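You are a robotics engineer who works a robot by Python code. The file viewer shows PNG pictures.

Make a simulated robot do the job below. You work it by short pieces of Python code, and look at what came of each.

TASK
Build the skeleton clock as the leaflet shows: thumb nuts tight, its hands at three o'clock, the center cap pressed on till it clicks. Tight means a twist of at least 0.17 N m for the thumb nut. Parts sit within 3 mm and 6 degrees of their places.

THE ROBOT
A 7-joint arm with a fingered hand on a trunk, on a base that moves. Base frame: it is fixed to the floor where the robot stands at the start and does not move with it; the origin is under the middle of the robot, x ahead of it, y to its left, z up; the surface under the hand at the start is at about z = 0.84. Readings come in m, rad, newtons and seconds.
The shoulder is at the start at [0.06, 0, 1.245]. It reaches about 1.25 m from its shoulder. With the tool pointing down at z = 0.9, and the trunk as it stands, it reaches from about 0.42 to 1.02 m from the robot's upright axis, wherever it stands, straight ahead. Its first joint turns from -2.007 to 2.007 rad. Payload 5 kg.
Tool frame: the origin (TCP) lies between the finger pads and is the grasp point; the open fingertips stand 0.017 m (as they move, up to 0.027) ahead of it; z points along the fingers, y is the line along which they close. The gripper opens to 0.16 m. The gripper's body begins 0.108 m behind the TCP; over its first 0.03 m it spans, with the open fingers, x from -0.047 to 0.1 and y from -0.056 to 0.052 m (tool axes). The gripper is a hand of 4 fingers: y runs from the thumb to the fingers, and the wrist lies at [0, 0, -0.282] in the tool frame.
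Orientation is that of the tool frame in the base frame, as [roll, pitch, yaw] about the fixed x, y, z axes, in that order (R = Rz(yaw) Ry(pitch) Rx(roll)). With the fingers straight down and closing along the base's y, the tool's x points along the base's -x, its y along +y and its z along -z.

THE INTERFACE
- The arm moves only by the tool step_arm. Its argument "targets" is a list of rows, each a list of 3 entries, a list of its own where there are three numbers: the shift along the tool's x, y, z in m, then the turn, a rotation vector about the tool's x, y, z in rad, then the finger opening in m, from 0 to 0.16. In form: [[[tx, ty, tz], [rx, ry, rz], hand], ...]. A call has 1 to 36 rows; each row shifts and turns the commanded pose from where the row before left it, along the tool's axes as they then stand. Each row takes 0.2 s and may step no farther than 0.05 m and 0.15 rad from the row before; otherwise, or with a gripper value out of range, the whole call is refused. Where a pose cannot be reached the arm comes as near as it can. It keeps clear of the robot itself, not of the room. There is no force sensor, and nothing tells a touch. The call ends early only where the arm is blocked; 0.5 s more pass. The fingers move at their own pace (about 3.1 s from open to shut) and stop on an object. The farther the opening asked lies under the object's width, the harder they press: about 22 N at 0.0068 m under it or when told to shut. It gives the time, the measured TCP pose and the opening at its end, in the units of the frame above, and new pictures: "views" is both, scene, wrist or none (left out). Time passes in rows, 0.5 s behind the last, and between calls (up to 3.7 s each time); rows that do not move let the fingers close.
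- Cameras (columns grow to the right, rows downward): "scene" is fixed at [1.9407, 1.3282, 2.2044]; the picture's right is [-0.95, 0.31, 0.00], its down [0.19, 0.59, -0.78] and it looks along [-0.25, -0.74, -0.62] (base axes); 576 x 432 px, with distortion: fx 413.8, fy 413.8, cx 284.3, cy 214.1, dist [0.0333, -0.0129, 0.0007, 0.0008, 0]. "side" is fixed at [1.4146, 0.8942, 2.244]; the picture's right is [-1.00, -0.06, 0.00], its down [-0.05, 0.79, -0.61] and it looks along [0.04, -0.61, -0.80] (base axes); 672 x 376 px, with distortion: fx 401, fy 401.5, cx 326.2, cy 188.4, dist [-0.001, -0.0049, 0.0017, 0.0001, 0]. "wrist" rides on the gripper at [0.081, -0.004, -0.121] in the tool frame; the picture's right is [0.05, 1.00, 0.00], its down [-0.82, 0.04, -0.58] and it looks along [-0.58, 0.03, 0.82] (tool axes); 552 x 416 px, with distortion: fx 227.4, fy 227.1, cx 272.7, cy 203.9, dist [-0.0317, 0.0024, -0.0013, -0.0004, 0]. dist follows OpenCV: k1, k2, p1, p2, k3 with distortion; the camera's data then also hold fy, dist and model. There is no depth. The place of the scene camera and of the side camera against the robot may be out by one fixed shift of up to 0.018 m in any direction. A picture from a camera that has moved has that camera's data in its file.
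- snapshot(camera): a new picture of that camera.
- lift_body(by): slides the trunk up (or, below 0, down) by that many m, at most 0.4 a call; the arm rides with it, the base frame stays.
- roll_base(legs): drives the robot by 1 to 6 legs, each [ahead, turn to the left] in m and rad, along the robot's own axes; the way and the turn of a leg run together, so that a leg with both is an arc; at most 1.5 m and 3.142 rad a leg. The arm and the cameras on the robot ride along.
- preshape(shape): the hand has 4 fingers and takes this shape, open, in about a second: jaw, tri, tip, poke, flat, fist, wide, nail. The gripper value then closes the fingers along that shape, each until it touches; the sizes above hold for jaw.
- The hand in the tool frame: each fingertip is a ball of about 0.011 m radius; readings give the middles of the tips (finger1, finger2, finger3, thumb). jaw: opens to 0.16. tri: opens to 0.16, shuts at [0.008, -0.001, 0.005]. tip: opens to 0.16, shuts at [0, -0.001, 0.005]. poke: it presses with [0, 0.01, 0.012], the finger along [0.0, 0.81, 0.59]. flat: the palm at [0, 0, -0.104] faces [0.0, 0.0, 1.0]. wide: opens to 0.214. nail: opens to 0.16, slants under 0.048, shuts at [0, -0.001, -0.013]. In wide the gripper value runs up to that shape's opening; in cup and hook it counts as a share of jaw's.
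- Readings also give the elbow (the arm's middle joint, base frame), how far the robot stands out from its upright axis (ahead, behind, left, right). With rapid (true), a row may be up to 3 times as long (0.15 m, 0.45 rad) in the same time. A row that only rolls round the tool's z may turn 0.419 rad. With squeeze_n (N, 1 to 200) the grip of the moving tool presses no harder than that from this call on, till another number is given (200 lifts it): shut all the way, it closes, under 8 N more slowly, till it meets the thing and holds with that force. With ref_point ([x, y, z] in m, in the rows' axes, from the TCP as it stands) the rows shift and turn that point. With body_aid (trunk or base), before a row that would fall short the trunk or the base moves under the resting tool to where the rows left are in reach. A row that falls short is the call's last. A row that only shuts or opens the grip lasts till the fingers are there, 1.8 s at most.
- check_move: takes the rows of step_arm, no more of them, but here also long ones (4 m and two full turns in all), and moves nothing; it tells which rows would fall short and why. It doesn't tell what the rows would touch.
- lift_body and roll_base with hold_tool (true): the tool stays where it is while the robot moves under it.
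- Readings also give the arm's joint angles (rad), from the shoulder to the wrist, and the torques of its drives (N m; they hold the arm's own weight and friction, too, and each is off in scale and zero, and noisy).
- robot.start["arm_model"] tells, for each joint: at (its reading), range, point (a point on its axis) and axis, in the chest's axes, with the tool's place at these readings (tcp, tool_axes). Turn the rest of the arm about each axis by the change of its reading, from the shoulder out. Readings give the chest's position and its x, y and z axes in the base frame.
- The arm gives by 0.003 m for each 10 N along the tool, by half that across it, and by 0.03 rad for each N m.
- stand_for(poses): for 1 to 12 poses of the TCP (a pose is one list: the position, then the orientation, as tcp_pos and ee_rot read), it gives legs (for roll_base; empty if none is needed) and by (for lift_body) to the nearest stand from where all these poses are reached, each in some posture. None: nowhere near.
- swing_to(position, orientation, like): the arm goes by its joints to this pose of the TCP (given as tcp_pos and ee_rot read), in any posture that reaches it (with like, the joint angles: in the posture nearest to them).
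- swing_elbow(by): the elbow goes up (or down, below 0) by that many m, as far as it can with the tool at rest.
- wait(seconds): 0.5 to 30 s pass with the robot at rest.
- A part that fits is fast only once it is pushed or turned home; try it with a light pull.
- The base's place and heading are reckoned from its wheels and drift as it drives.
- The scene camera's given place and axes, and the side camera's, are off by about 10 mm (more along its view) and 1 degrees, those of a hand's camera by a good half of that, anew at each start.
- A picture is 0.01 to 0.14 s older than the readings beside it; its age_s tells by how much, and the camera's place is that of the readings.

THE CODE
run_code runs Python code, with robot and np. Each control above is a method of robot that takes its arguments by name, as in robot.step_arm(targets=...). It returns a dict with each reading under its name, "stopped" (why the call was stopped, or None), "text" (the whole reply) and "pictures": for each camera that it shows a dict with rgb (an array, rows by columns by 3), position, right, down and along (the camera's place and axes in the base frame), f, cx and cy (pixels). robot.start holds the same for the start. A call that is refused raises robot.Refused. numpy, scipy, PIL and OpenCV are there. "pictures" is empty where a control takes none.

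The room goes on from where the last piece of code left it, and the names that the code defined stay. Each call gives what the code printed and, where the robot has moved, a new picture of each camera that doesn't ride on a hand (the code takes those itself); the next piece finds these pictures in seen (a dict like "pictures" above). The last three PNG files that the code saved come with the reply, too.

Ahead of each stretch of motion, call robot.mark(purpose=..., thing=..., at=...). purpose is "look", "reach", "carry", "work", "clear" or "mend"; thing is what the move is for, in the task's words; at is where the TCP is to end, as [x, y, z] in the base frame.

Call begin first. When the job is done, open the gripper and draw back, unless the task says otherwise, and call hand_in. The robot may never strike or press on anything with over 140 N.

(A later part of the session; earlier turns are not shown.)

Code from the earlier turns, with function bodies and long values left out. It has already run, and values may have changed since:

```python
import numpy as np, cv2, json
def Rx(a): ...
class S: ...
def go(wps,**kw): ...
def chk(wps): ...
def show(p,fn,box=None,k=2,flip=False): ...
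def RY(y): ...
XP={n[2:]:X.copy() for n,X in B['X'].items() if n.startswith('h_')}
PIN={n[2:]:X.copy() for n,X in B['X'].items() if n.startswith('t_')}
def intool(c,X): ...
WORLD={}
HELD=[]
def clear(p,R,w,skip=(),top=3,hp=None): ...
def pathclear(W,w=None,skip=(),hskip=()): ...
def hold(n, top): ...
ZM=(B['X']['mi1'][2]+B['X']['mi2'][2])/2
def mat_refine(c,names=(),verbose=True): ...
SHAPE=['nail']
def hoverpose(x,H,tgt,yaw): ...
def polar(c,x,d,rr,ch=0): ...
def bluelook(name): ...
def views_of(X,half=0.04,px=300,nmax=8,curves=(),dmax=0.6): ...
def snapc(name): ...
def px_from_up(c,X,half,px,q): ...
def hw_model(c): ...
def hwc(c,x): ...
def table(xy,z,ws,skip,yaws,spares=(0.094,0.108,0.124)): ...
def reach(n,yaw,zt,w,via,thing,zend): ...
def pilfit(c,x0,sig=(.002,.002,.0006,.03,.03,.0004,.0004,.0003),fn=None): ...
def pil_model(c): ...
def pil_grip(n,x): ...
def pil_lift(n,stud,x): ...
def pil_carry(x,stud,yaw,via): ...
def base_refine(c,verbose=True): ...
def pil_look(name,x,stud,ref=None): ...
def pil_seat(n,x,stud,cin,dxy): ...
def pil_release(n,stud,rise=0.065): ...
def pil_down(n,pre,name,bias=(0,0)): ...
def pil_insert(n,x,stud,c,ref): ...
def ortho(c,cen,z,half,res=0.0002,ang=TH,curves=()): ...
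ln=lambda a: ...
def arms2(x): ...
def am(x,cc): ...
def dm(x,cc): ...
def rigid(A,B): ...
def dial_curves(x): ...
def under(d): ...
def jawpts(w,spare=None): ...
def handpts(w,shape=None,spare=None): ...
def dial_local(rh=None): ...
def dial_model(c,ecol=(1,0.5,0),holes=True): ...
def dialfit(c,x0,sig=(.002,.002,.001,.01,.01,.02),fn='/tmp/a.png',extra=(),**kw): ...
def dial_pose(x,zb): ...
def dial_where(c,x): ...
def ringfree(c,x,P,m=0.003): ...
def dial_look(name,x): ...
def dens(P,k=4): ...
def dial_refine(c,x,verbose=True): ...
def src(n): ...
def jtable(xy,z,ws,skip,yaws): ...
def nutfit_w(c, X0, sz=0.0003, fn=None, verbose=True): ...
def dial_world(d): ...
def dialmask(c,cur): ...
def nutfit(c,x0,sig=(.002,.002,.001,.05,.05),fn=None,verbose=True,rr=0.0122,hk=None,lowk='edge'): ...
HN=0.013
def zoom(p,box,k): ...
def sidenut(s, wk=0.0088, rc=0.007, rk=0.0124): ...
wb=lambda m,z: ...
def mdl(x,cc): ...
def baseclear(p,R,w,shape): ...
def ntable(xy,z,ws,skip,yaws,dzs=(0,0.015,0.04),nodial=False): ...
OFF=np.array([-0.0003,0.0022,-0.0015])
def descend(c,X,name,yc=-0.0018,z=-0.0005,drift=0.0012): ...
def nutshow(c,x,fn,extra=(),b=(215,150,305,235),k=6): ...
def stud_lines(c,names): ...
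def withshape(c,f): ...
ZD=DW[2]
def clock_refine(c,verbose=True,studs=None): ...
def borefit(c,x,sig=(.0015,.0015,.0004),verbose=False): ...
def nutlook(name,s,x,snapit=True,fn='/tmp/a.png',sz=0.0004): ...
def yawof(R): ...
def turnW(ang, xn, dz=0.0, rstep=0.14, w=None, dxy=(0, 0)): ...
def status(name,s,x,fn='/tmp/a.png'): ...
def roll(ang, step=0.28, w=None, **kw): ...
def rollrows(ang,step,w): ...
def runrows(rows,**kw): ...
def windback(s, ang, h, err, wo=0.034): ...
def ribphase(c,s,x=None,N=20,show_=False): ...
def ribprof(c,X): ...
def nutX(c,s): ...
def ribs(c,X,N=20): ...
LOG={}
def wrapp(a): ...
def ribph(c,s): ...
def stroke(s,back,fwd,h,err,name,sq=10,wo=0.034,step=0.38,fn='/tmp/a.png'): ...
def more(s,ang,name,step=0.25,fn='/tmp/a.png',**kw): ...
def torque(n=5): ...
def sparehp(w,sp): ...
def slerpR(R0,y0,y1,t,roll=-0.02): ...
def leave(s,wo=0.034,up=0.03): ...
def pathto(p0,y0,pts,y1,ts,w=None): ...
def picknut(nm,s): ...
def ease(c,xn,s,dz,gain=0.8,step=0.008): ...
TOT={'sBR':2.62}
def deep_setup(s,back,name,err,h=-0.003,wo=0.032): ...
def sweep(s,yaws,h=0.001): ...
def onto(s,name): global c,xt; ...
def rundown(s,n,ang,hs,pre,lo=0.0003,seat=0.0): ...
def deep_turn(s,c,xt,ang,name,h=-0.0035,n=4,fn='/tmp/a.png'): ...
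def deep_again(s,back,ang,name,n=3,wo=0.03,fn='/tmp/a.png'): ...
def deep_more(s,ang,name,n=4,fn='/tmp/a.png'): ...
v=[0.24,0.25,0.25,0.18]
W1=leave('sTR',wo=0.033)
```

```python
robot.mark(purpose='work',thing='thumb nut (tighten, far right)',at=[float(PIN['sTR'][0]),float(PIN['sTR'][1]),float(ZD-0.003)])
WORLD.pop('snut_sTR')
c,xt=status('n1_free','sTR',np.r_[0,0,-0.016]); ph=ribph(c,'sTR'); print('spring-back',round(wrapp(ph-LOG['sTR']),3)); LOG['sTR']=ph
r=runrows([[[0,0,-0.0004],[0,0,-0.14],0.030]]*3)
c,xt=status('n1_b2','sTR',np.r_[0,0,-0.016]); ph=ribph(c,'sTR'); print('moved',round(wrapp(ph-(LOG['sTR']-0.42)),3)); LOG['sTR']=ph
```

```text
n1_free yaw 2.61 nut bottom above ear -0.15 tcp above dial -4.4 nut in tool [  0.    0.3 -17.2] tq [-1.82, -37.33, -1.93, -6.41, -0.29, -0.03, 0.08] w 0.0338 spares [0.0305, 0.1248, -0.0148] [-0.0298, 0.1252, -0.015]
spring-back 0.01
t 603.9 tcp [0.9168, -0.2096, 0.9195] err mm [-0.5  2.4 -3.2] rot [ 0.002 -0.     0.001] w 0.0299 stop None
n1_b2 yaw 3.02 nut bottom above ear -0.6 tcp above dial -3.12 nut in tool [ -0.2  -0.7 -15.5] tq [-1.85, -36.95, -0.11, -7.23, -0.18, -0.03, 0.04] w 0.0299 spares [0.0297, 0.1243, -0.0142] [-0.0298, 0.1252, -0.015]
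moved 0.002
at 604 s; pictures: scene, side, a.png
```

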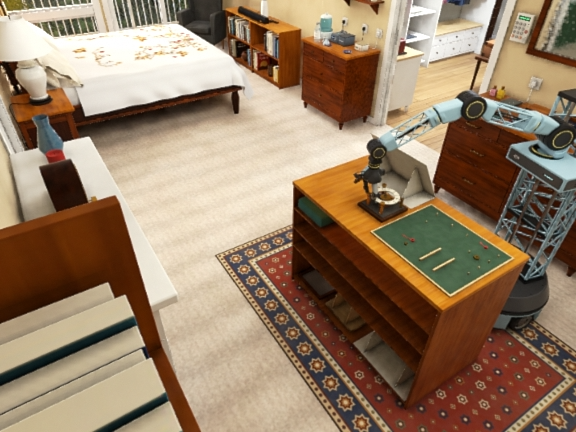

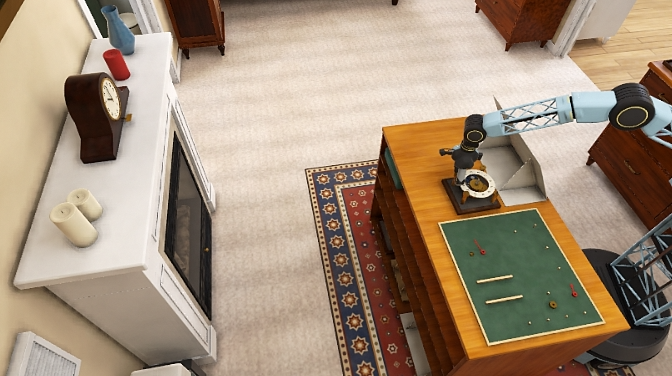

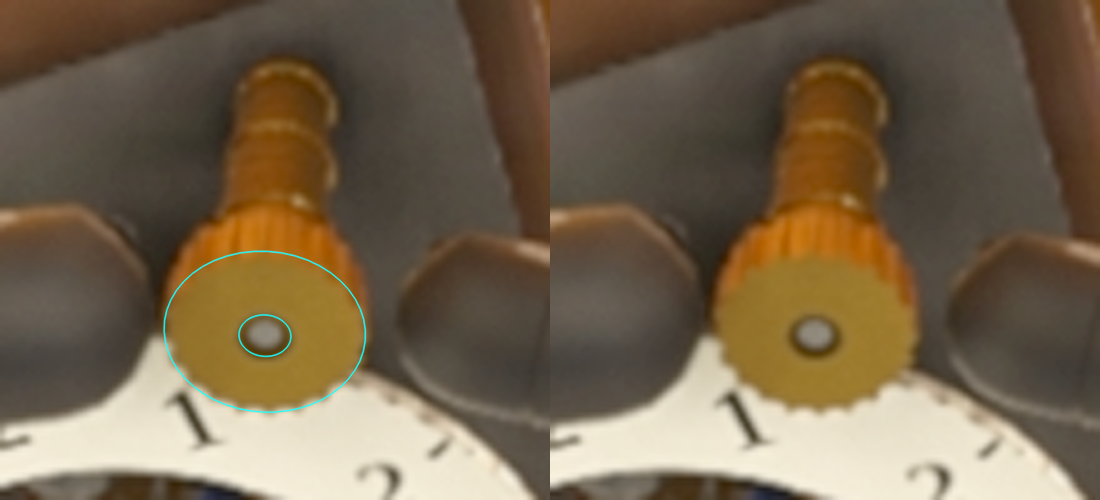

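```python
def torque(n=4):
    v=[]
    for i in range(n): r=robot.wait(seconds=0.5); S.last=r; v.append(r['joint torques'][6])
    print('raw twist',round(np.mean(v),3),v,'w',S.last['width']); return np.mean(v)
r=runrows([[[0,0,0],[0,0,0],0.0]]*6,squeeze_n=200)
c,xt=status('n1_g2','sTR',np.r_[0,0,-0.016]); ph=ribph(c,'sTR'); print('moved',round(wrapp(ph-LOG['sTR']),3)); LOG['sTR']=ph
for i in range(3):
    tq=deep_more('sTR',0.13,f'n1_e{i}',n=3,fn=f'/tmp/{"abc"[i]}.png')
    if tq>0.28: break
```

```text
t 605.8 tcp [0.9168, -0.2096, 0.9191] err mm [-0.5  2.4 -3.6] rot [-0.001  0.     0.001] w 0.0188 stop None
n1_g2 yaw 3.03 nut bottom above ear -0.35 tcp above dial -3.39 nut in tool [ -0.2  -0.8 -16. ] tq [-1.72, -38.28, -0.06, -7.84, -0.28, -0.25, 0.18] w 0.0188 spares [0.0303, 0.0985, 0.0033] [-0.0305, 0.098, 0.0047]
moved -0.006
t 606.9 tcp [0.9171, -0.2094, 0.9194] err mm [-0.2  2.6 -3.3] rot [0.003 0.002 0.006] w 0.0184 stop None
n1_e0 yaw 2.9 nut bottom above ear 5.09 tcp above dial -3.11 nut in tool [  3.5  -0.2 -21.2] tq [-2.47, -39.8, -0.97, -7.82, -0.22, -0.93, 0.25] w 0.0184 spares [0.0303, 0.0985, 0.0033] [-0.0305, 0.098, 0.0047]
slip 0.039 [[0.0303, 0.0985, 0.0033], [-0.0001, 0.0193, -0.0112], [-0.0305, 0.098, 0.0047], [0.0003, -0.0228, -0.0143]]
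raw twist 0.22 [0.2, 0.25, 0.21] w 0.0184
t 609.2 tcp [0.9164, -0.2092, 0.9192] err mm [-0.9  2.8 -3.5] rot [ 0.001 -0.002  0.011] w 0.0184 stop None
n1_e1 yaw 2.78 nut bottom above ear -0.34 tcp above dial -3.31 nut in tool [  0.2  -0.5 -16. ] tq [-1.95, -37.99, -0.96, -7.65, -0.19, -0.73, -0.17] w 0.0184 spares [0.0303, 0.0985, 0.0033] [-0.0305, 0.098, 0.0047]
slip 0.137 [[0.0303, 0.0985, 0.0033], [-0.0001, 0.0193, -0.0112], [-0.0305, 0.098, 0.0047], [0.0003, -0.0228, -0.0143]]
raw twist 0.203 [0.23, 0.22, 0.16] w 0.0184
t 611.5 tcp [0.9171, -0.2093, 0.9194] err mm [-0.2  2.7 -3.3] rot [-0.001 -0.001  0.005] w 0.0181 stop None
n1_e2 yaw 2.64 nut bottom above ear 0.67 tcp above dial -3.35 nut in tool [  0.3  -0.3 -17. ] tq [-2.66, -37.76, -0.43, -6.48, 0.01, -0.13, 0.1] w 0.0181 spares [0.0303, 0.0985, 0.0033] [-0.0305, 0.098, 0.0047]
slip -0.142 [[0.0303, 0.0985, 0.0033], [-0.0001, 0.0193, -0.0112], [-0.0305, 0.098, 0.0047], [0.0001, -0.0218, -0.0138]]
raw twist 0.107 [0.07, 0.11, 0.14] w 0.0181
at 613 s; pictures: scene, side, a.png, b.png, c.png
```

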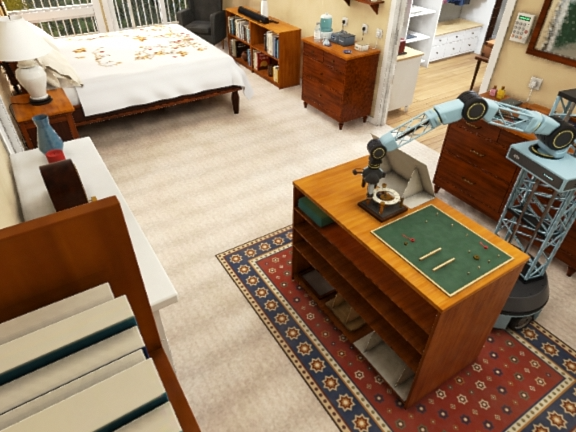

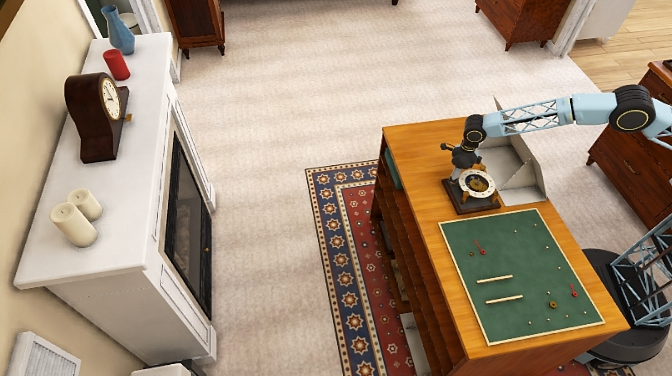

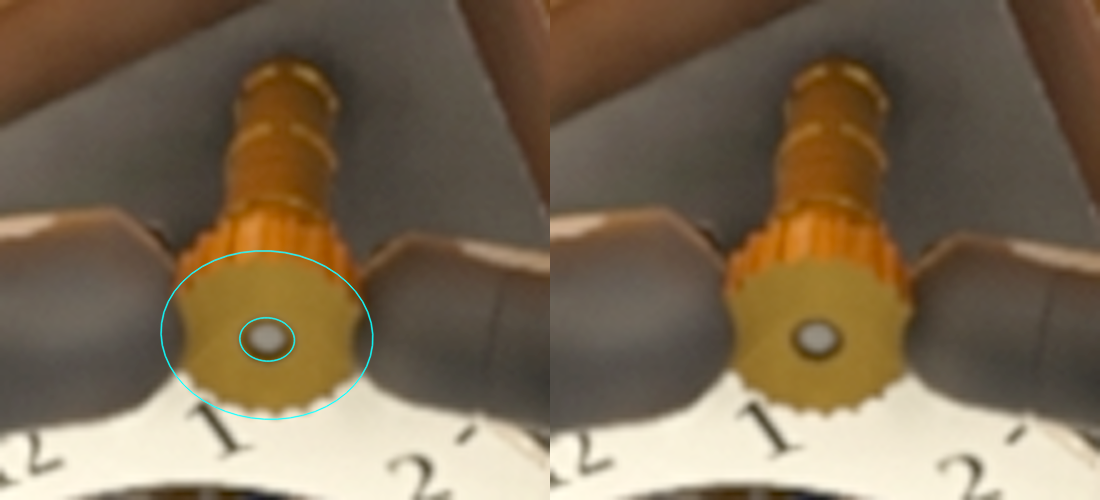

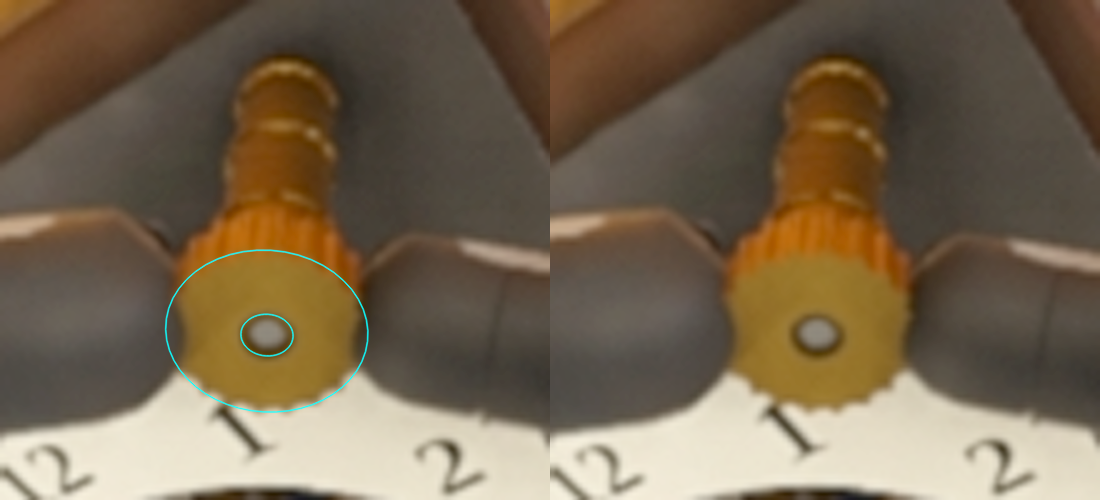

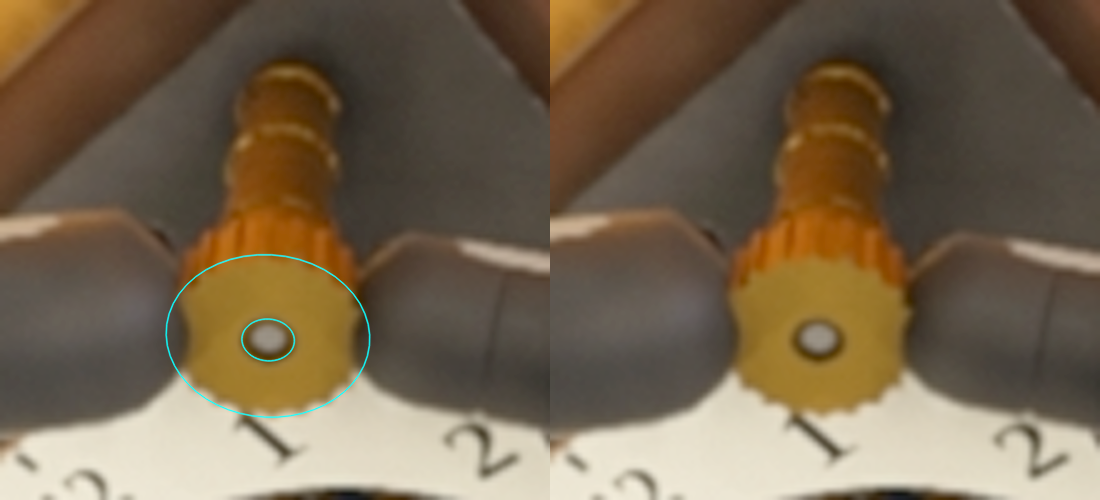

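```python
W1=leave('sTR',wo=0.033); y0=yawof(S.R)-2*np.pi; y1=-0.955; R=RY(y1)@Rx(-0.02); tg=np.r_[XP['nut2'][:2],ZM+0.019]+R@[0,0.0005,0]-OFF
W2=pathto(None,y0,[[0.913,-0.20,0.985],[0.84,-0.06,0.992],[0.72,0.16,0.955],[0.652,0.28,0.905],tg+[0.006,-0.01,0.016]],y1,[0.03,0.33,0.72,0.97,1.0],w=0.035)+[dict(p=tg+[0,0,0.006]),dict(p=tg)]
print(y0); m=pathclear(W1[1:]+W2,w=0.034,skip=['dial','snut_sTR','pin_sTR','pil_sTR']); r=chk(W1+W2); assert m>6 and 'every row' in r['text']
go(W1)
robot.mark(purpose='reach',thing='thumb nut',at=[float(XP['nut2'][0]),float(XP['nut2'][1]),float(ZM)])
assert pathclear(W2,w=0.034)>6
r=go(W2)
c=mat_refine(snapc('n2_pre')); x=nutfit_w(c,XP['nut2'],fn='/tmp/b.png'); print('in tool',np.round(intool(c,x[:3])*1e3,2),'height above mat',c['T'][0][2]-ZM)
show(c,'/tmp/a.png',k=2)
```

```text
-3.649977588039116
[ 0.917 -0.212  0.931] (27.3, 'snut_sBR', 'f30') 
[ 0.917 -0.212  0.953] (28.0, 'snut_sBR', 'f30') 
[ 0.913 -0.2    0.985] (35.1, 'snut_sBR', 'f30') 
[ 0.84  -0.06   0.992] (26.2, 'pin_ctr', 'f30') 
[0.72  0.16  0.955] (32.5, 'pin_ctr', 'f30') 
[0.652 0.28  0.905] (34.4, 'sticks', 'f30') 
[0.639 0.301 0.886] (25.0, 'peg_pil4', 'f10') 
[0.633 0.311 0.876] (17.3, 'nut2', 'fnail') 
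[0.633 0.311 0.87 ] (12.5, 'nut2', 'fnail') 
every row is in reach
fingertips at the last pose, as now bent (base frame): [[0.694, 0.393, 0.867], [0.646, 0.322, 0.881], [0.728, 0.344, 0.867], [0.613, 0.299, 0.883]]
t 615.2 tcp [0.9182, -0.2105, 0.9503] err mm [ 0.9  1.5 -2.4] rot [0.002 0.003 0.005] w 0.0338 stop None
[ 0.913 -0.2    0.985] (28.7, 'snut_sTR', 'fnail') 
[ 0.84  -0.06   0.992] (45.6, 'pin_ctr', 'f30') 
[0.72  0.16  0.955] (44.1, 'pin_ctr', 'f30') 
[0.652 0.28  0.905] (44.4, 'peg_esc', 'tnail') 
[0.639 0.301 0.886] (27.5, 'nut2', 'fnail') 
[0.633 0.311 0.876] (17.3, 'nut2', 'fnail') 
[0.633 0.311 0.87 ] (12.5, 'nut2', 'fnail') 
t 620.3 tcp [0.6311, 0.3126, 0.8678] err mm [-1.4  1.8 -1.9] rot [-0.002  0.003  0.007] w 0.0348 stop None
refine [-0.27 -1.01  0.35] [-0.3  0.2 -1.3] pts {} lines [20, 0, 0, 14] med 0.14
fit [0.6316 0.313  0.8624 0.0121] sd [0.0001 0.0002 0.0003 0.0001] n [81, 25] med px 0.28
in tool [0.3  1.28 6.3 ] height above mat 0.019539285644223692
at 620 s; pictures: scene, side, b.png, a.png
```

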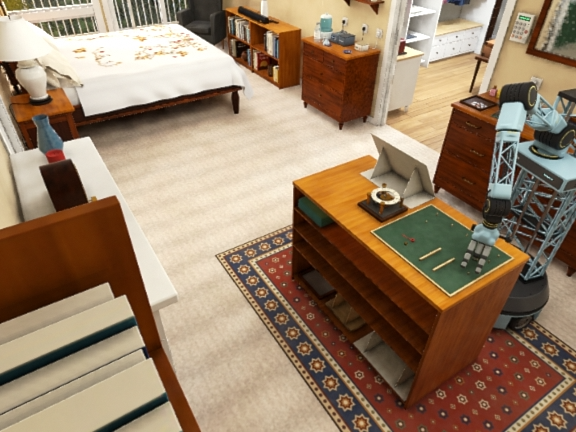

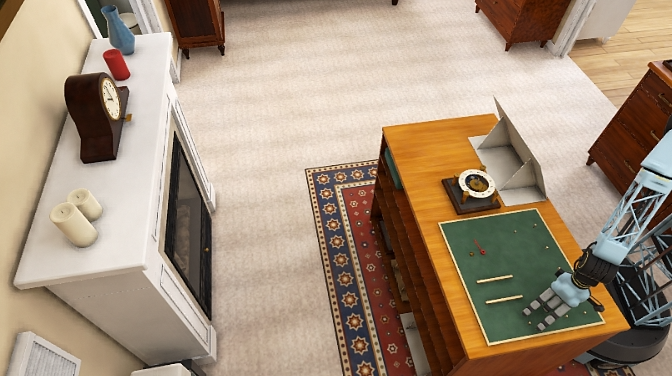

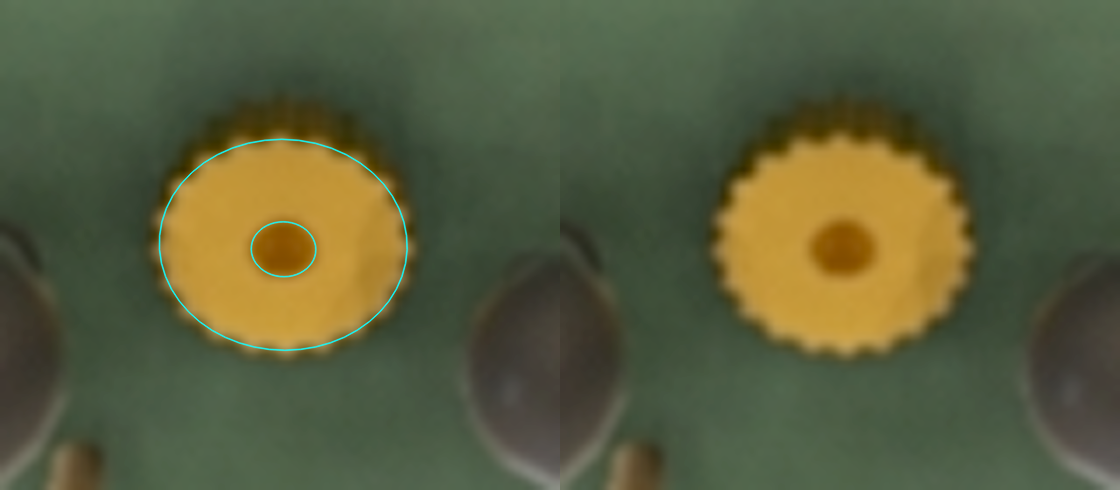

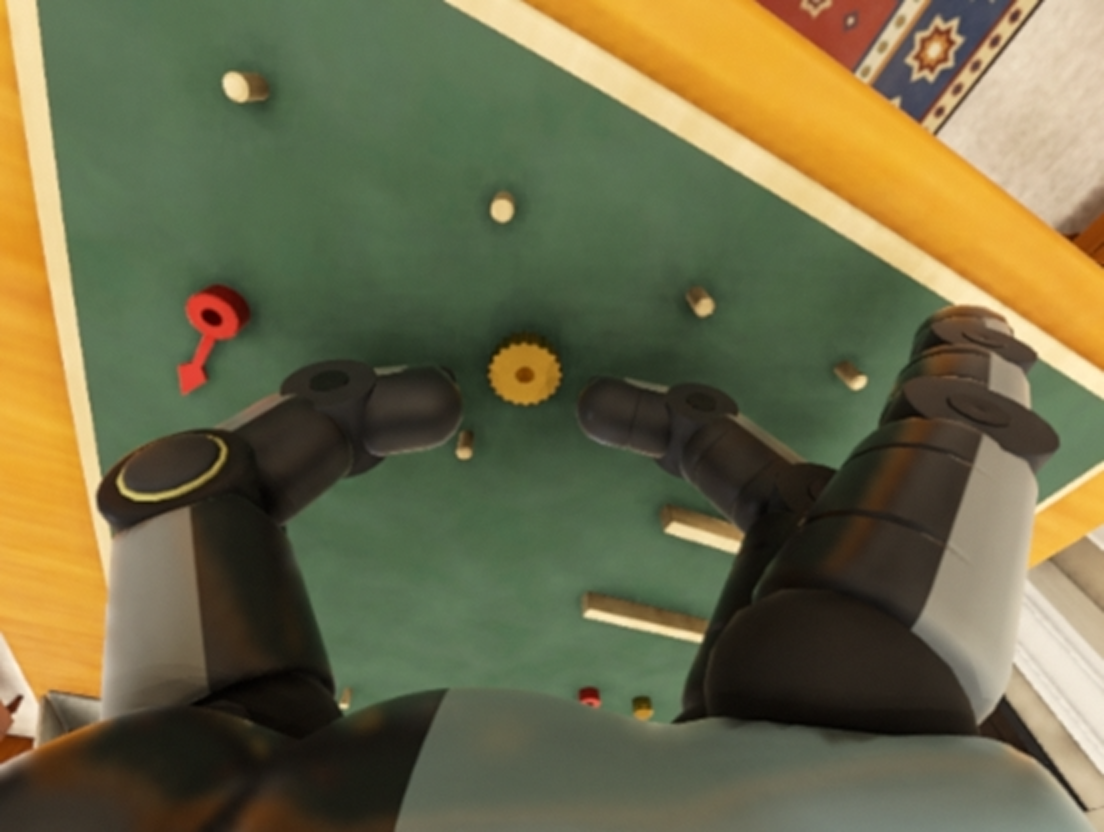

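```python
c=descend(c,x[:3],'n2_down',yc=-0.0006,z=-0.0009,drift=0.0003); x=nutfit_w(c,x[:3],fn='/tmp/b.png'); t=intool(c,x[:3]); print('in tool',np.round(t*1e3,2),'height above mat',c['T'][0][2]-ZM)
if abs(t[0])<0.0012 and abs(t[1]+0.0005)<0.002 and t[2]<-0.0124: xn=picknut('n2','sBL')
```

```text
t 621.3 tcp [0.633, 0.3124, 0.8494] err mm [-1.   0.5  0.1] rot [-0.003 -0.001  0.004] w 0.0351 stop None
[[0.0297, 0.124, -0.0149], [-0.0008, 0.0276, -0.0118], [-0.0304, 0.1237, -0.0145], [0.0003, -0.03, -0.0135]]
refine [-0.15 -0.69  0.26] [-0.   0.2 -0.1] pts {} lines [18, 0, 0, 8] med 0.15
fit [0.6322 0.3128 0.8625 0.0122] sd [0.0002 0.0002 0.0003 0.0001] n [81, 25] med px 0.28
in tool [  0.25  -0.18 -12.85] height above mat 0.0005190182357247553
t 623.0 tcp [0.6335, 0.3149, 0.8505] err mm [-0.5  3.   1.2] rot [ 0.007 -0.008  0.002] w 0.0202 stop None
tips [-0.0004, 0.0188, -0.0124] [0.0002, -0.0255, -0.0147]
fit [ 0.0001 -0.0013 -0.0132 -0.0032 -0.0112] sd [0.0003 0.0001 0.0005 0.0108 0.0169] n [23, 24, 25, 18] med px 0.19
t 624.0 tcp [0.6337, 0.3112, 0.8741] err mm [-0.3 -0.7  0.8] rot [-0.001 -0.002  0.003] w 0.0203 stop None
[[0.0309, 0.1013, 0.0007], [-0.0004, 0.0188, -0.0124], [-0.0302, 0.1062, -0.0007], [0.0002, -0.0255, -0.0147]]
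fit [ 0.0004 -0.0013 -0.0136  0.0133 -0.0164] sd [0.0003 0.0001 0.0005 0.0106 0.015 ] n [23, 24, 25, 18] med px 0.15
at 624 s; pictures: scene, side, b.png, a.png
```

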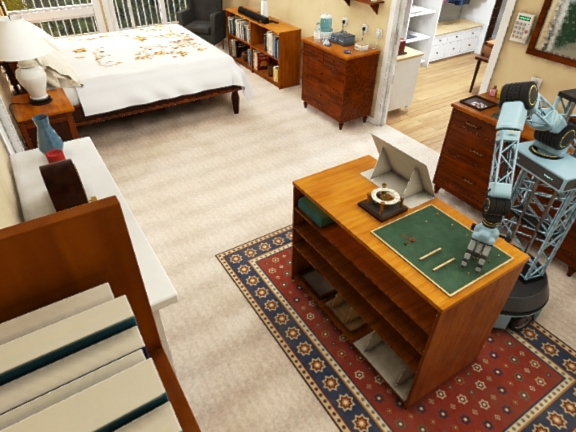

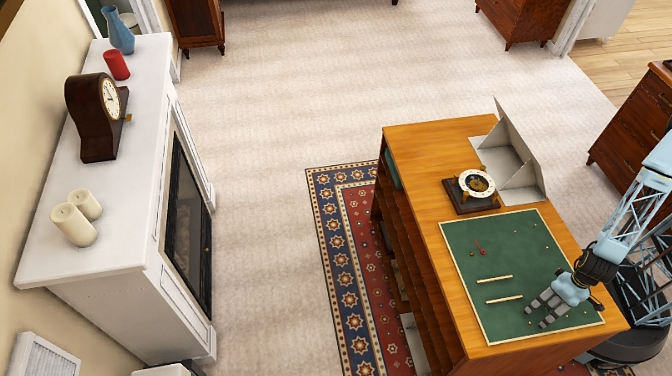

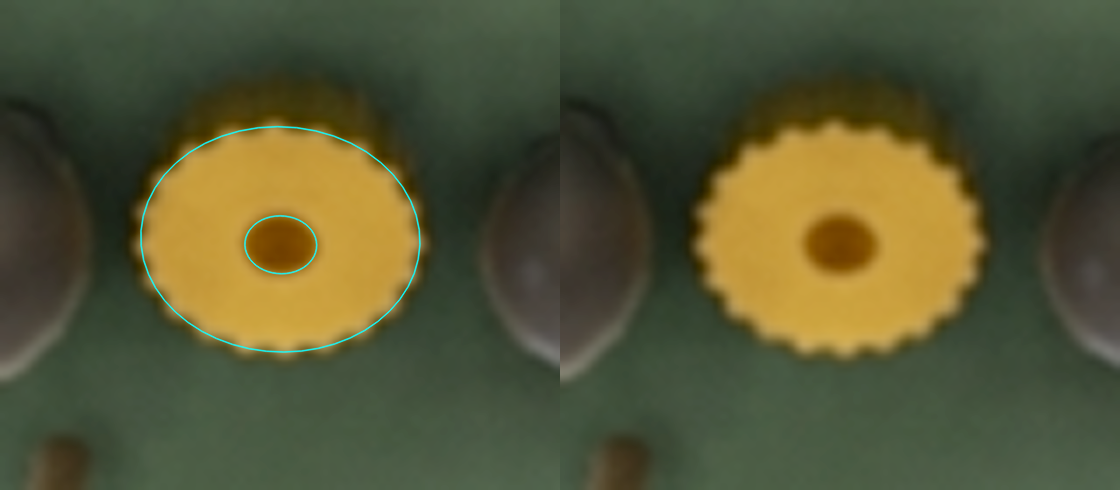

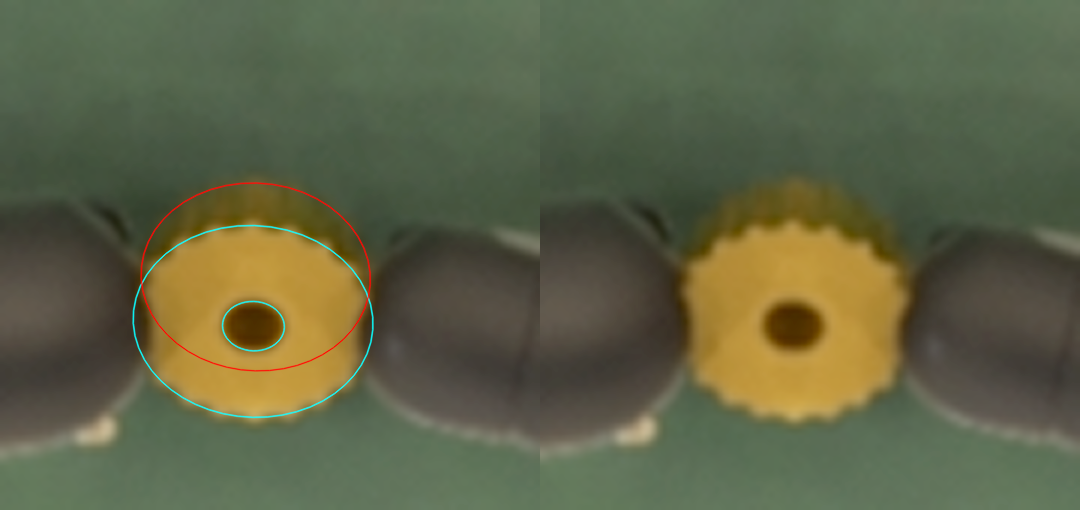

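```python
WORLD.pop('nut2',None); hold('nut',xn[:3]); xn[3]*=0.4; xn[4]=-0.016
H_=hoverpose(xn,HN,PIN['sBL']+[0,0,0.017],-0.43); y0=-0.955
W=pathto(None,y0,[[0.64,0.29,0.905],[0.70,0.10,0.955],[0.757,-0.085,0.968]],-0.43,[0.05,0.5,0.95])
for w_ in W: w_['R']=RY(yawof(w_['R']))@Rx(-0.018)
W+=[dict(p=H_['p']+[-0.001,0.012,0.009],R=H_['R'],step=0.03),dict(p=H_['p'],step=0.015)]
m=pathclear(W,w=0.02); r=chk(W)
assert m>8 and 'every row' in r['text']
r=go(W); print(r["joints allow a turn about the tool's z of"])
c,xn=nutlook('n2_h','sBL',xn); show(c,'/tmp/b.png',k=2)
```

```text
[0.64  0.29  0.905] (25.9, 'peg_pil4', 'f10') (31.9, 'peg_esc', 'held')
[0.7   0.1   0.955] (42.8, 'sticks', 'f30') (47.3, 'peg_esc', 'held')
[ 0.757 -0.085  0.968] (36.0, 'leaflet', 'body') (44.6, 'pin_sBL', 'held')
[ 0.764 -0.117  0.961] (27.7, 'pin_sBL', 'tnail') (28.0, 'pin_sBL', 'held')
[ 0.765 -0.129  0.952] (22.1, 'pin_sBL', 'fnail') (20.4, 'pin_sBL', 'held')
every row is in reach
fingertips at the last pose, as now bent (base frame): [[0.78, -0.023, 0.951], [0.773, -0.111, 0.963], [0.837, -0.044, 0.952], [0.755, -0.151, 0.964]]
t 627.5 tcp [0.7653, -0.1286, 0.9504] err mm [-0.1  0.2 -1.5] rot [0.003 0.005 0.005] w 0.0203 stop None
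[5.061, -2.443]
refine [-0.55 -0.02 -0.23] [-0.5  0.   0.2] pts {} lines [41, 7, 22, 0, 0, 26, 5, 4] med 0.28
nut in tool [  0.39  -1.23 -13.61]
bottom-pin mm [-0.64 -1.62 16.83] top-pin [-0.59 -1.65] tilt [-0.004  0.003] bottom above plate 85.7
bottom above ear 28.06
at 628 s; pictures: scene, side, a.png, b.png
```

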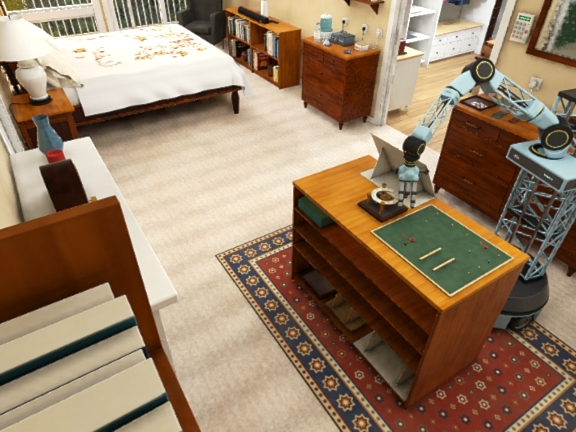

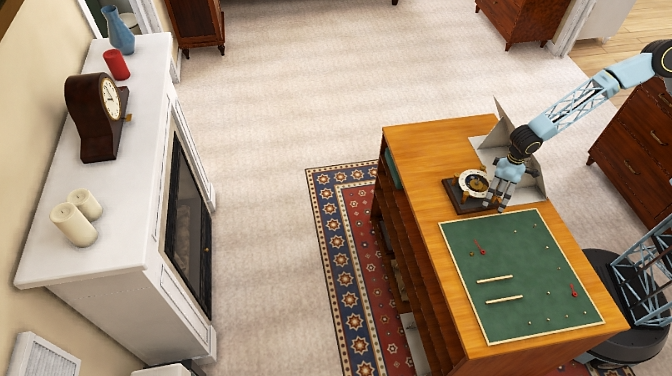

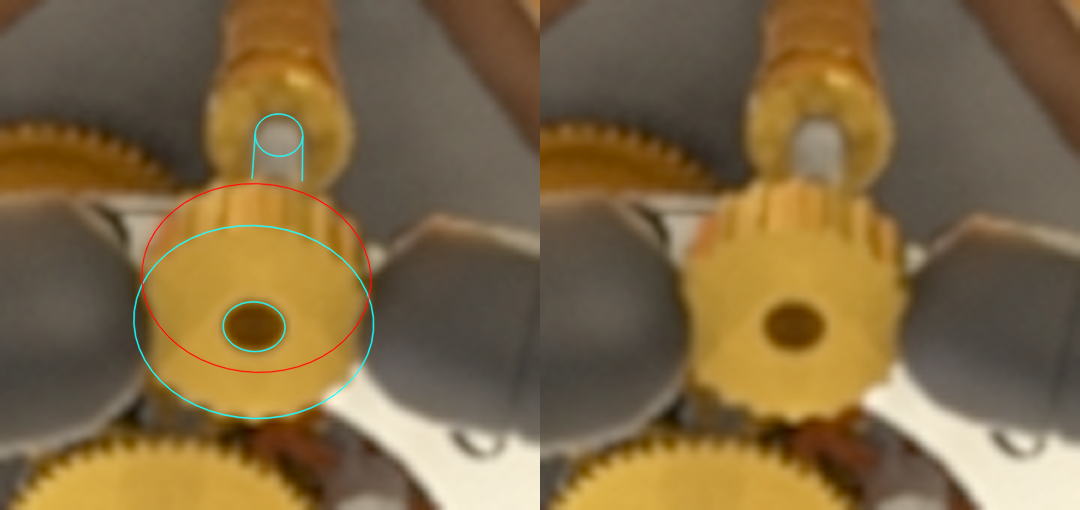

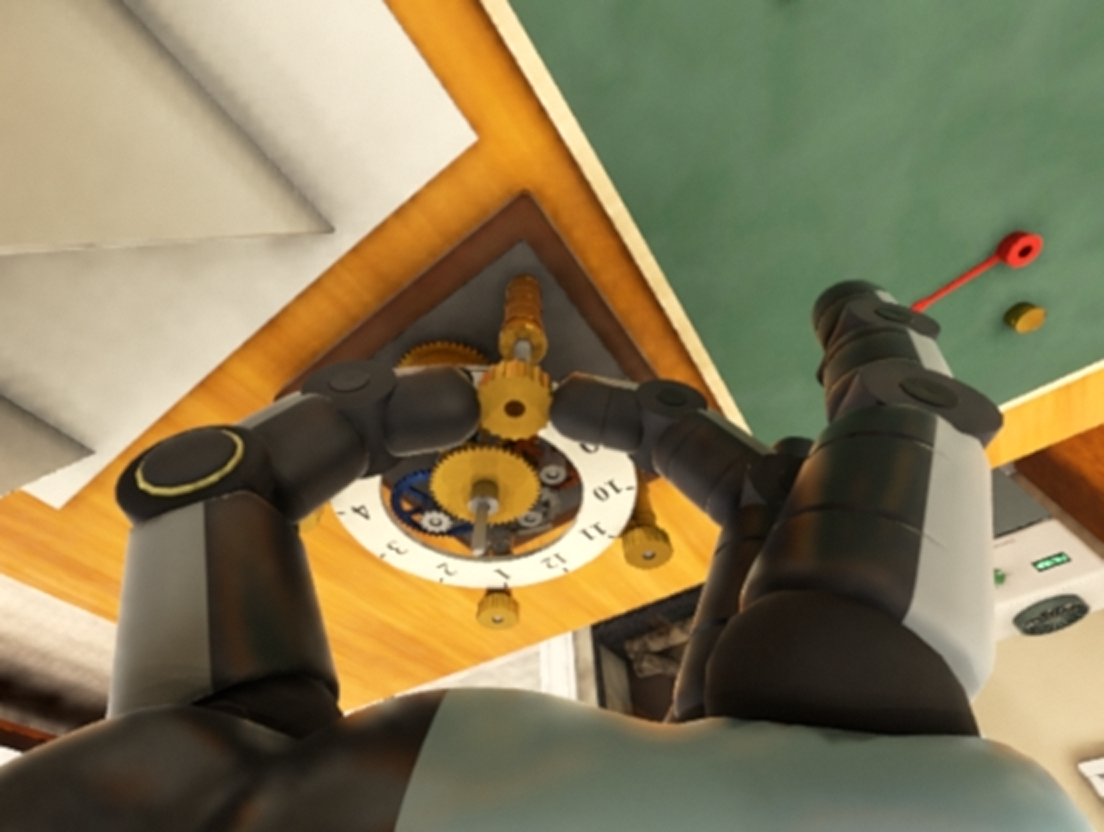

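```python
p0,d,b_=ease(c,xn,'sBL',0,gain=0.7); dz=(PIN['sBL'][2]+0.003)-b_[2]
r=go([dict(p=p0+d+[0,0,dz*0.6]),dict(p=p0+d+[0,0,dz])])
c,xn=nutlook('n2_low','sBL',xn)
p0,d,b_=ease(c,xn,'sBL',0,gain=0.75)
if np.linalg.norm(d)<0.0013: onto('sBL','n2_on')
```

```text
t 628.4 tcp [0.7644, -0.1276, 0.9358] err mm [-1.4  0.  -2.3] rot [0.    0.004 0.005] w 0.0203 stop None
refine [ 0.62 -0.09  0.11] [-0.8 -0.6  0.1] pts {} lines [42, 12, 18, 1, 0, 22, 0, 0] med 0.31
nut in tool [  0.37  -1.23 -13.57]
bottom-pin mm [ 0.   -0.61  2.71] top-pin [ 0.04 -0.61] tilt [-0.003  0.   ] bottom above plate 71.5
bottom above ear 13.94
t 629.7 tcp [0.7651, -0.1258, 0.9264] err mm [-0.7  1.4 -1.1] rot [0.002 0.003 0.005] w 0.0198 stop None
n2_on yaw -0.43 nut bottom above ear 4.33 tcp above dial 3.84 nut in tool [  0.7  -1.3 -13.5] tq [-1.18, -30.85, 10.56, -4.27, -0.48, -0.72, 0.03] w 0.0198 spares [0.0309, 0.1013, 0.0007] [-0.0302, 0.1062, -0.0007]
[  0.7267  -1.2855 -13.5159]
bottom-pin mm [-0.02  0.01 -6.89] top-pin [ 0.01 -0.01] tilt [-0.002  0.001] bottom above plate 61.9
at 630 s; pictures: scene, side, a.png, b.png
```

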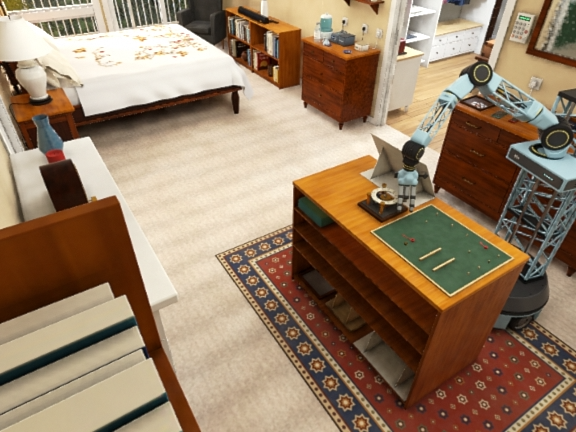

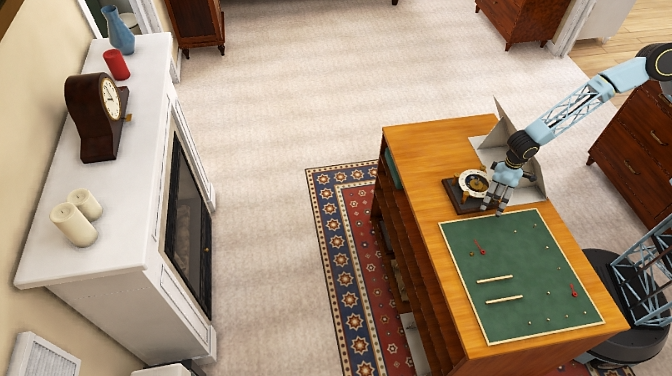

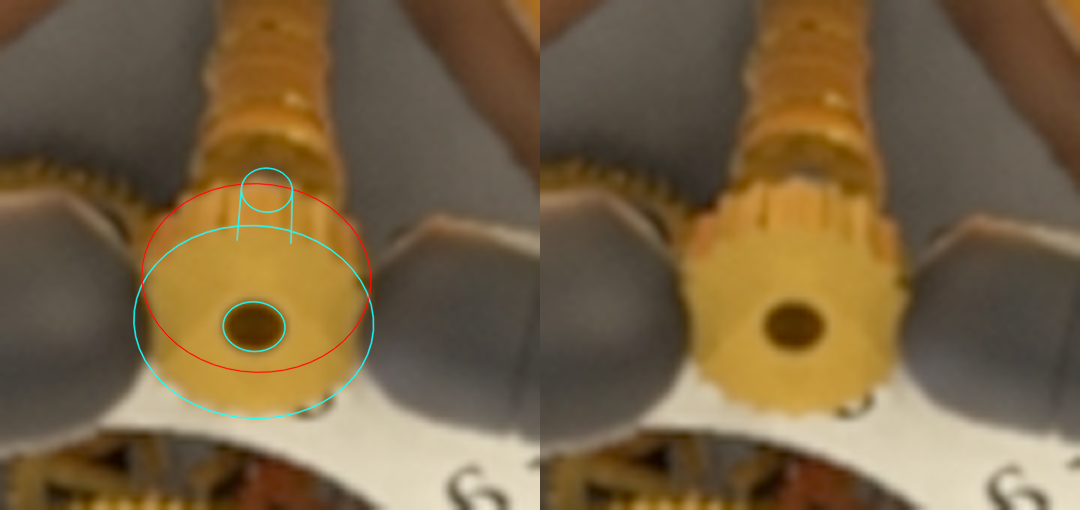

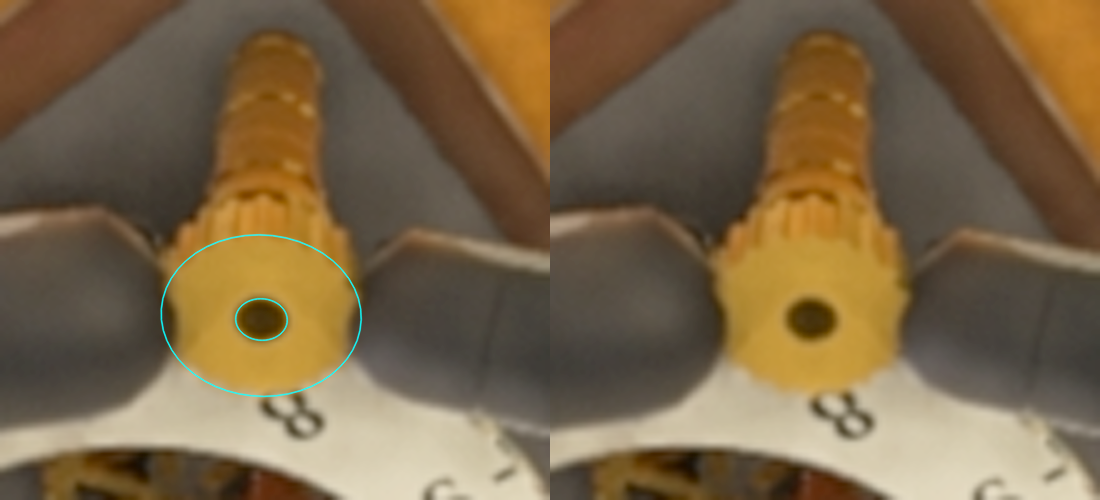

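```python
out=[]
for yw in list(np.arange(-0.2,-0.9,-0.1))+list(np.arange(-1.0,-4.6,-0.3))+list(np.arange(-4.7,-5.4,-0.1)):
    m=min(clear(np.r_[PIN['sBL'][:2],ZD+0.022],RY(yw),0,skip=['dial','pin_sBL','pil_sBL'],top=1,hp=jawpts(w))[0] for w in(0.0,0.024,0.034)); out.append(f'{yw:.1f}:{m[0]:.0f}({m[1]},{m[2]})')
print(' '.join(out))
for yw in (-0.78,-0.6,-0.45):
    p=np.r_[PIN['sBL'][:2],ZD+0.032]; print(yw,[clear(p,RY(yw),0,skip=[],top=2,hp=jawpts(w)) for w in (0.16,0.1,0.05)])
robot.mark(purpose='work',thing='thumb nut (screw on, near left)',at=[float(PIN['sBL'][0]),float(PIN['sBL'][1]),float(ZD+0.002)])
xn[:3]=[0.0004,-0.0012,-0.0136]
r=go([dict(p=S.p+[0,0,-0.001])]+turnW(0.34,xn,dz=-0.0002,rstep=0.12),squeeze_n=8); TOT['sBL']=0.34
c,xt=status('n2_t1','sBL',xn); ph=ribph(c,'sBL'); print('slip',wrapp(ph-LOG['sBL'])); LOG['sBL']=ph
```

```text
-0.2:9(leaflet,cam) -0.3:17(leaflet,cam) -0.4:26(leaflet,cam) -0.5:31(hourw,f30) -0.6:30(hourw,f30) -0.7:29(hourw,f30) -0.8:28(hourw,f30) -1.0:24(hourw,f30) -1.3:21(hourw,f30) -1.6:18(pin_ctr,f31) -1.9:23(pin_ctr,f31) -2.2:27(pin_ctr,f21) -2.5:23(pin_ctr,f11) -2.8:18(pin_ctr,f11) -3.1:21(hourw,f10) -3.4:24(hourw,f10) -3.7:29(hourw,f10) -4.0:33(hourw,f10) -4.3:40(hourw,f10) -4.7:35(hourw,th0) -4.8:33(hourw,th0) -4.9:31(hourw,th0) -5.0:30(hourw,th0) -5.1:25(leaflet,cam) -5.2:19(leaflet,cam) -5.3:13(leaflet,cam) -5.4:8(leaflet,cam)
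-0.78 [[(21.1, 'strut', 'th0'), (22.0, 'dial', 'f30')], [(14.6, 'dial', 'f30'), (37.1, 'leaflet', 'body')], [(14.6, 'dial', 'f30'), (25.0, 'pin_sBL', 'f20')]]
-0.6 [[(27.2, 'strut', 'th0'), (32.0, 'dial', 'f30')], [(16.7, 'dial', 'f30'), (36.9, 'leaflet', 'body')], [(14.6, 'dial', 'f30'), (25.0, 'pin_sBL', 'f20')]]
-0.45 [[(26.7, 'leaflet', 'cam'), (37.2, 'strut', 'th0')], [(21.3, 'dial', 'f30'), (26.7, 'leaflet', 'cam')], [(14.6, 'dial', 'f30'), (25.0, 'pin_sBL', 'f20')]]
t 631.0 tcp [0.7661, -0.1267, 0.9271] err mm [-0.   0.9 -0.2] rot [0.006 0.003 0.001] w 0.0189 stop None
n2_t1 yaw -0.77 nut bottom above ear 4.05 tcp above dial 3.74 nut in tool [  0.7  -1.4 -13.3] tq [-2.7, -30.03, 10.46, -4.22, -0.23, -0.62, 0.24] w 0.0189 spares [0.0302, 0.0954, 0.0046] [-0.0307, 0.0973, 0.0042]
slip -0.0048983085166888485
at 631 s; pictures: scene, side, a.png
```

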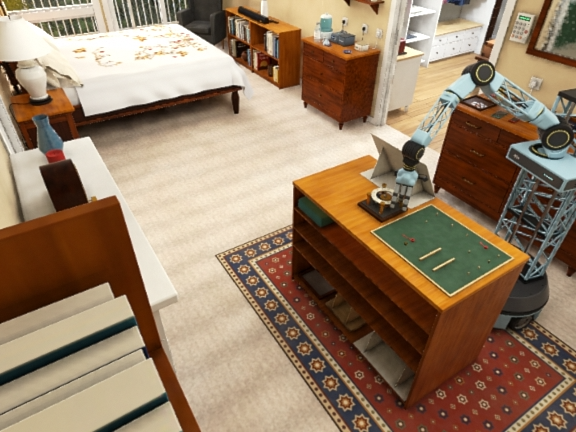

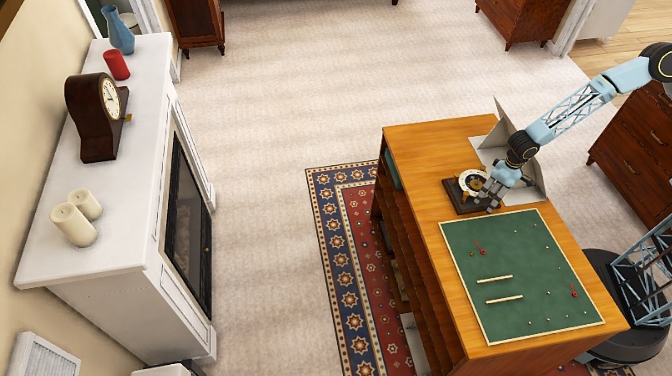

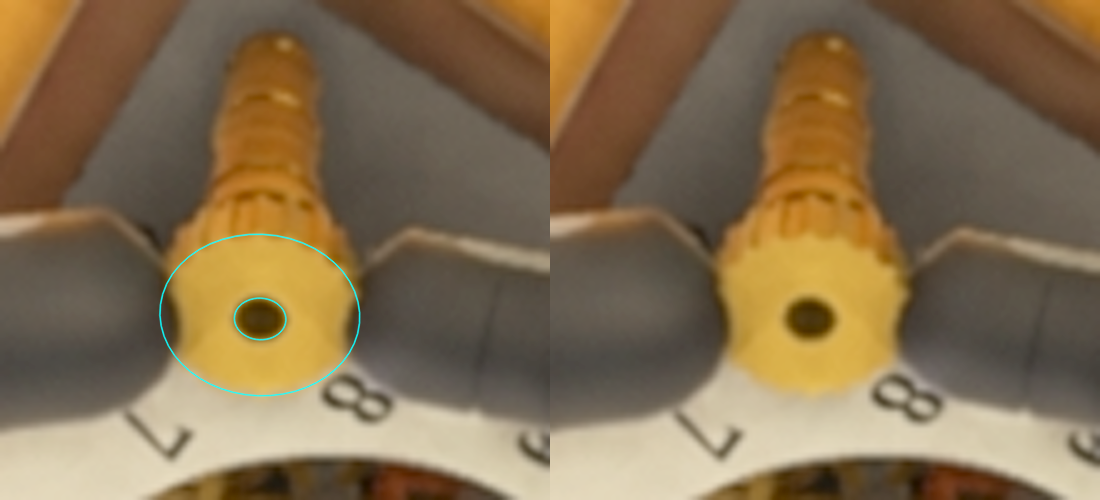

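```python
torque(5); print(S.last['joint angles'])
```

```text
raw twist 0.05 [0.03, 0.0, 0.02, 0.04, 0.16] w 0.0189
[0.604, 0.969, 0.625, 1.621, -0.721, 0.791, -0.468]
at 634 s; pictures: scene, side
```

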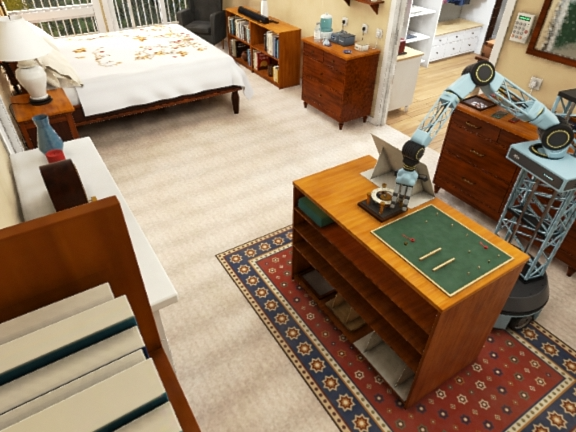

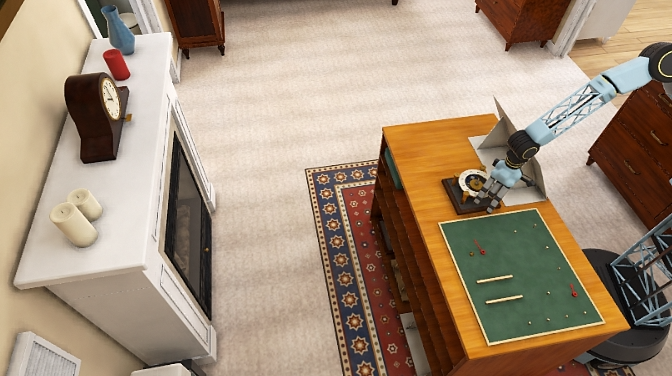

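```python
ERR=np.array([-0.0003,0.0009,-0.0013]); HELD[:]=[]
pj_=np.r_[PIN['sBL'][:2],ZD]-ERR
r=go([dict(w=0.034),dict(p=S.p+[0,0,0.008]),dict(p=pj_+[0,0,0.034],R=RY(-0.55),step=0.015)])
r=robot.preshape(shape='jaw'); S.last=r; S.w=0.16; SHAPE[0]='jaw'; print(r['width'],r['fingertips'])
r=go([dict(p=pj_+[0,0,0.032],R=RY(-0.42),w=0.07,n=9),dict(p=pj_+[0,0,0.028],w=0.034,n=4),dict(p=pj_+[0,0,0.0228])]); print(r['fingertips'])
c,xt=status('n2_j0','sBL',np.r_[0,0,0.005]); ph=ribph(c,'sBL'); print('moved',wrapp(ph-(LOG['sBL']-0.35))); LOG['sBL']=ph; print('true-cmd',np.round((c['T'][0]-S.p)*1e3,1))
```

```text
t 635.9 tcp [0.7664, -0.1267, 0.9574] err mm [ 2.1  1.9 -0.7] rot [0.002 0.002 0.   ] w 0.0335 stop None
0.1591 [[0.0298, 0.0919, 0.0053], [0.0002, 0.0867, 0.0071], [-0.0298, 0.0922, 0.0064], [-0.0003, -0.0898, 0.0047]]
t 641.4 tcp [0.7652, -0.1275, 0.9458] err mm [ 0.9  1.1 -1.1] rot [0.001 0.001 0.005] w 0.0339 stop None
[[0.0302, 0.0264, 0.0062], [0.0006, 0.0271, 0.0061], [-0.0304, 0.0268, 0.0059], [-0.0003, -0.0291, 0.0037]]
n2_j0 yaw -0.41 nut bottom above ear 4.12 tcp above dial 23.32 nut in tool [ 0.5 -0.5  6.2] tq [-1.86, -30.22, 11.21, -3.48, -0.13, -0.12, 0.15] w 0.0339 spares [0.0302, 0.0264, 0.0062] [-0.0304, 0.0268, 0.0059]
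moved -0.0015959291410122534
true-cmd [ 0.3  1.2 -0.8]
at 641 s; pictures: scene, side, a.png
```

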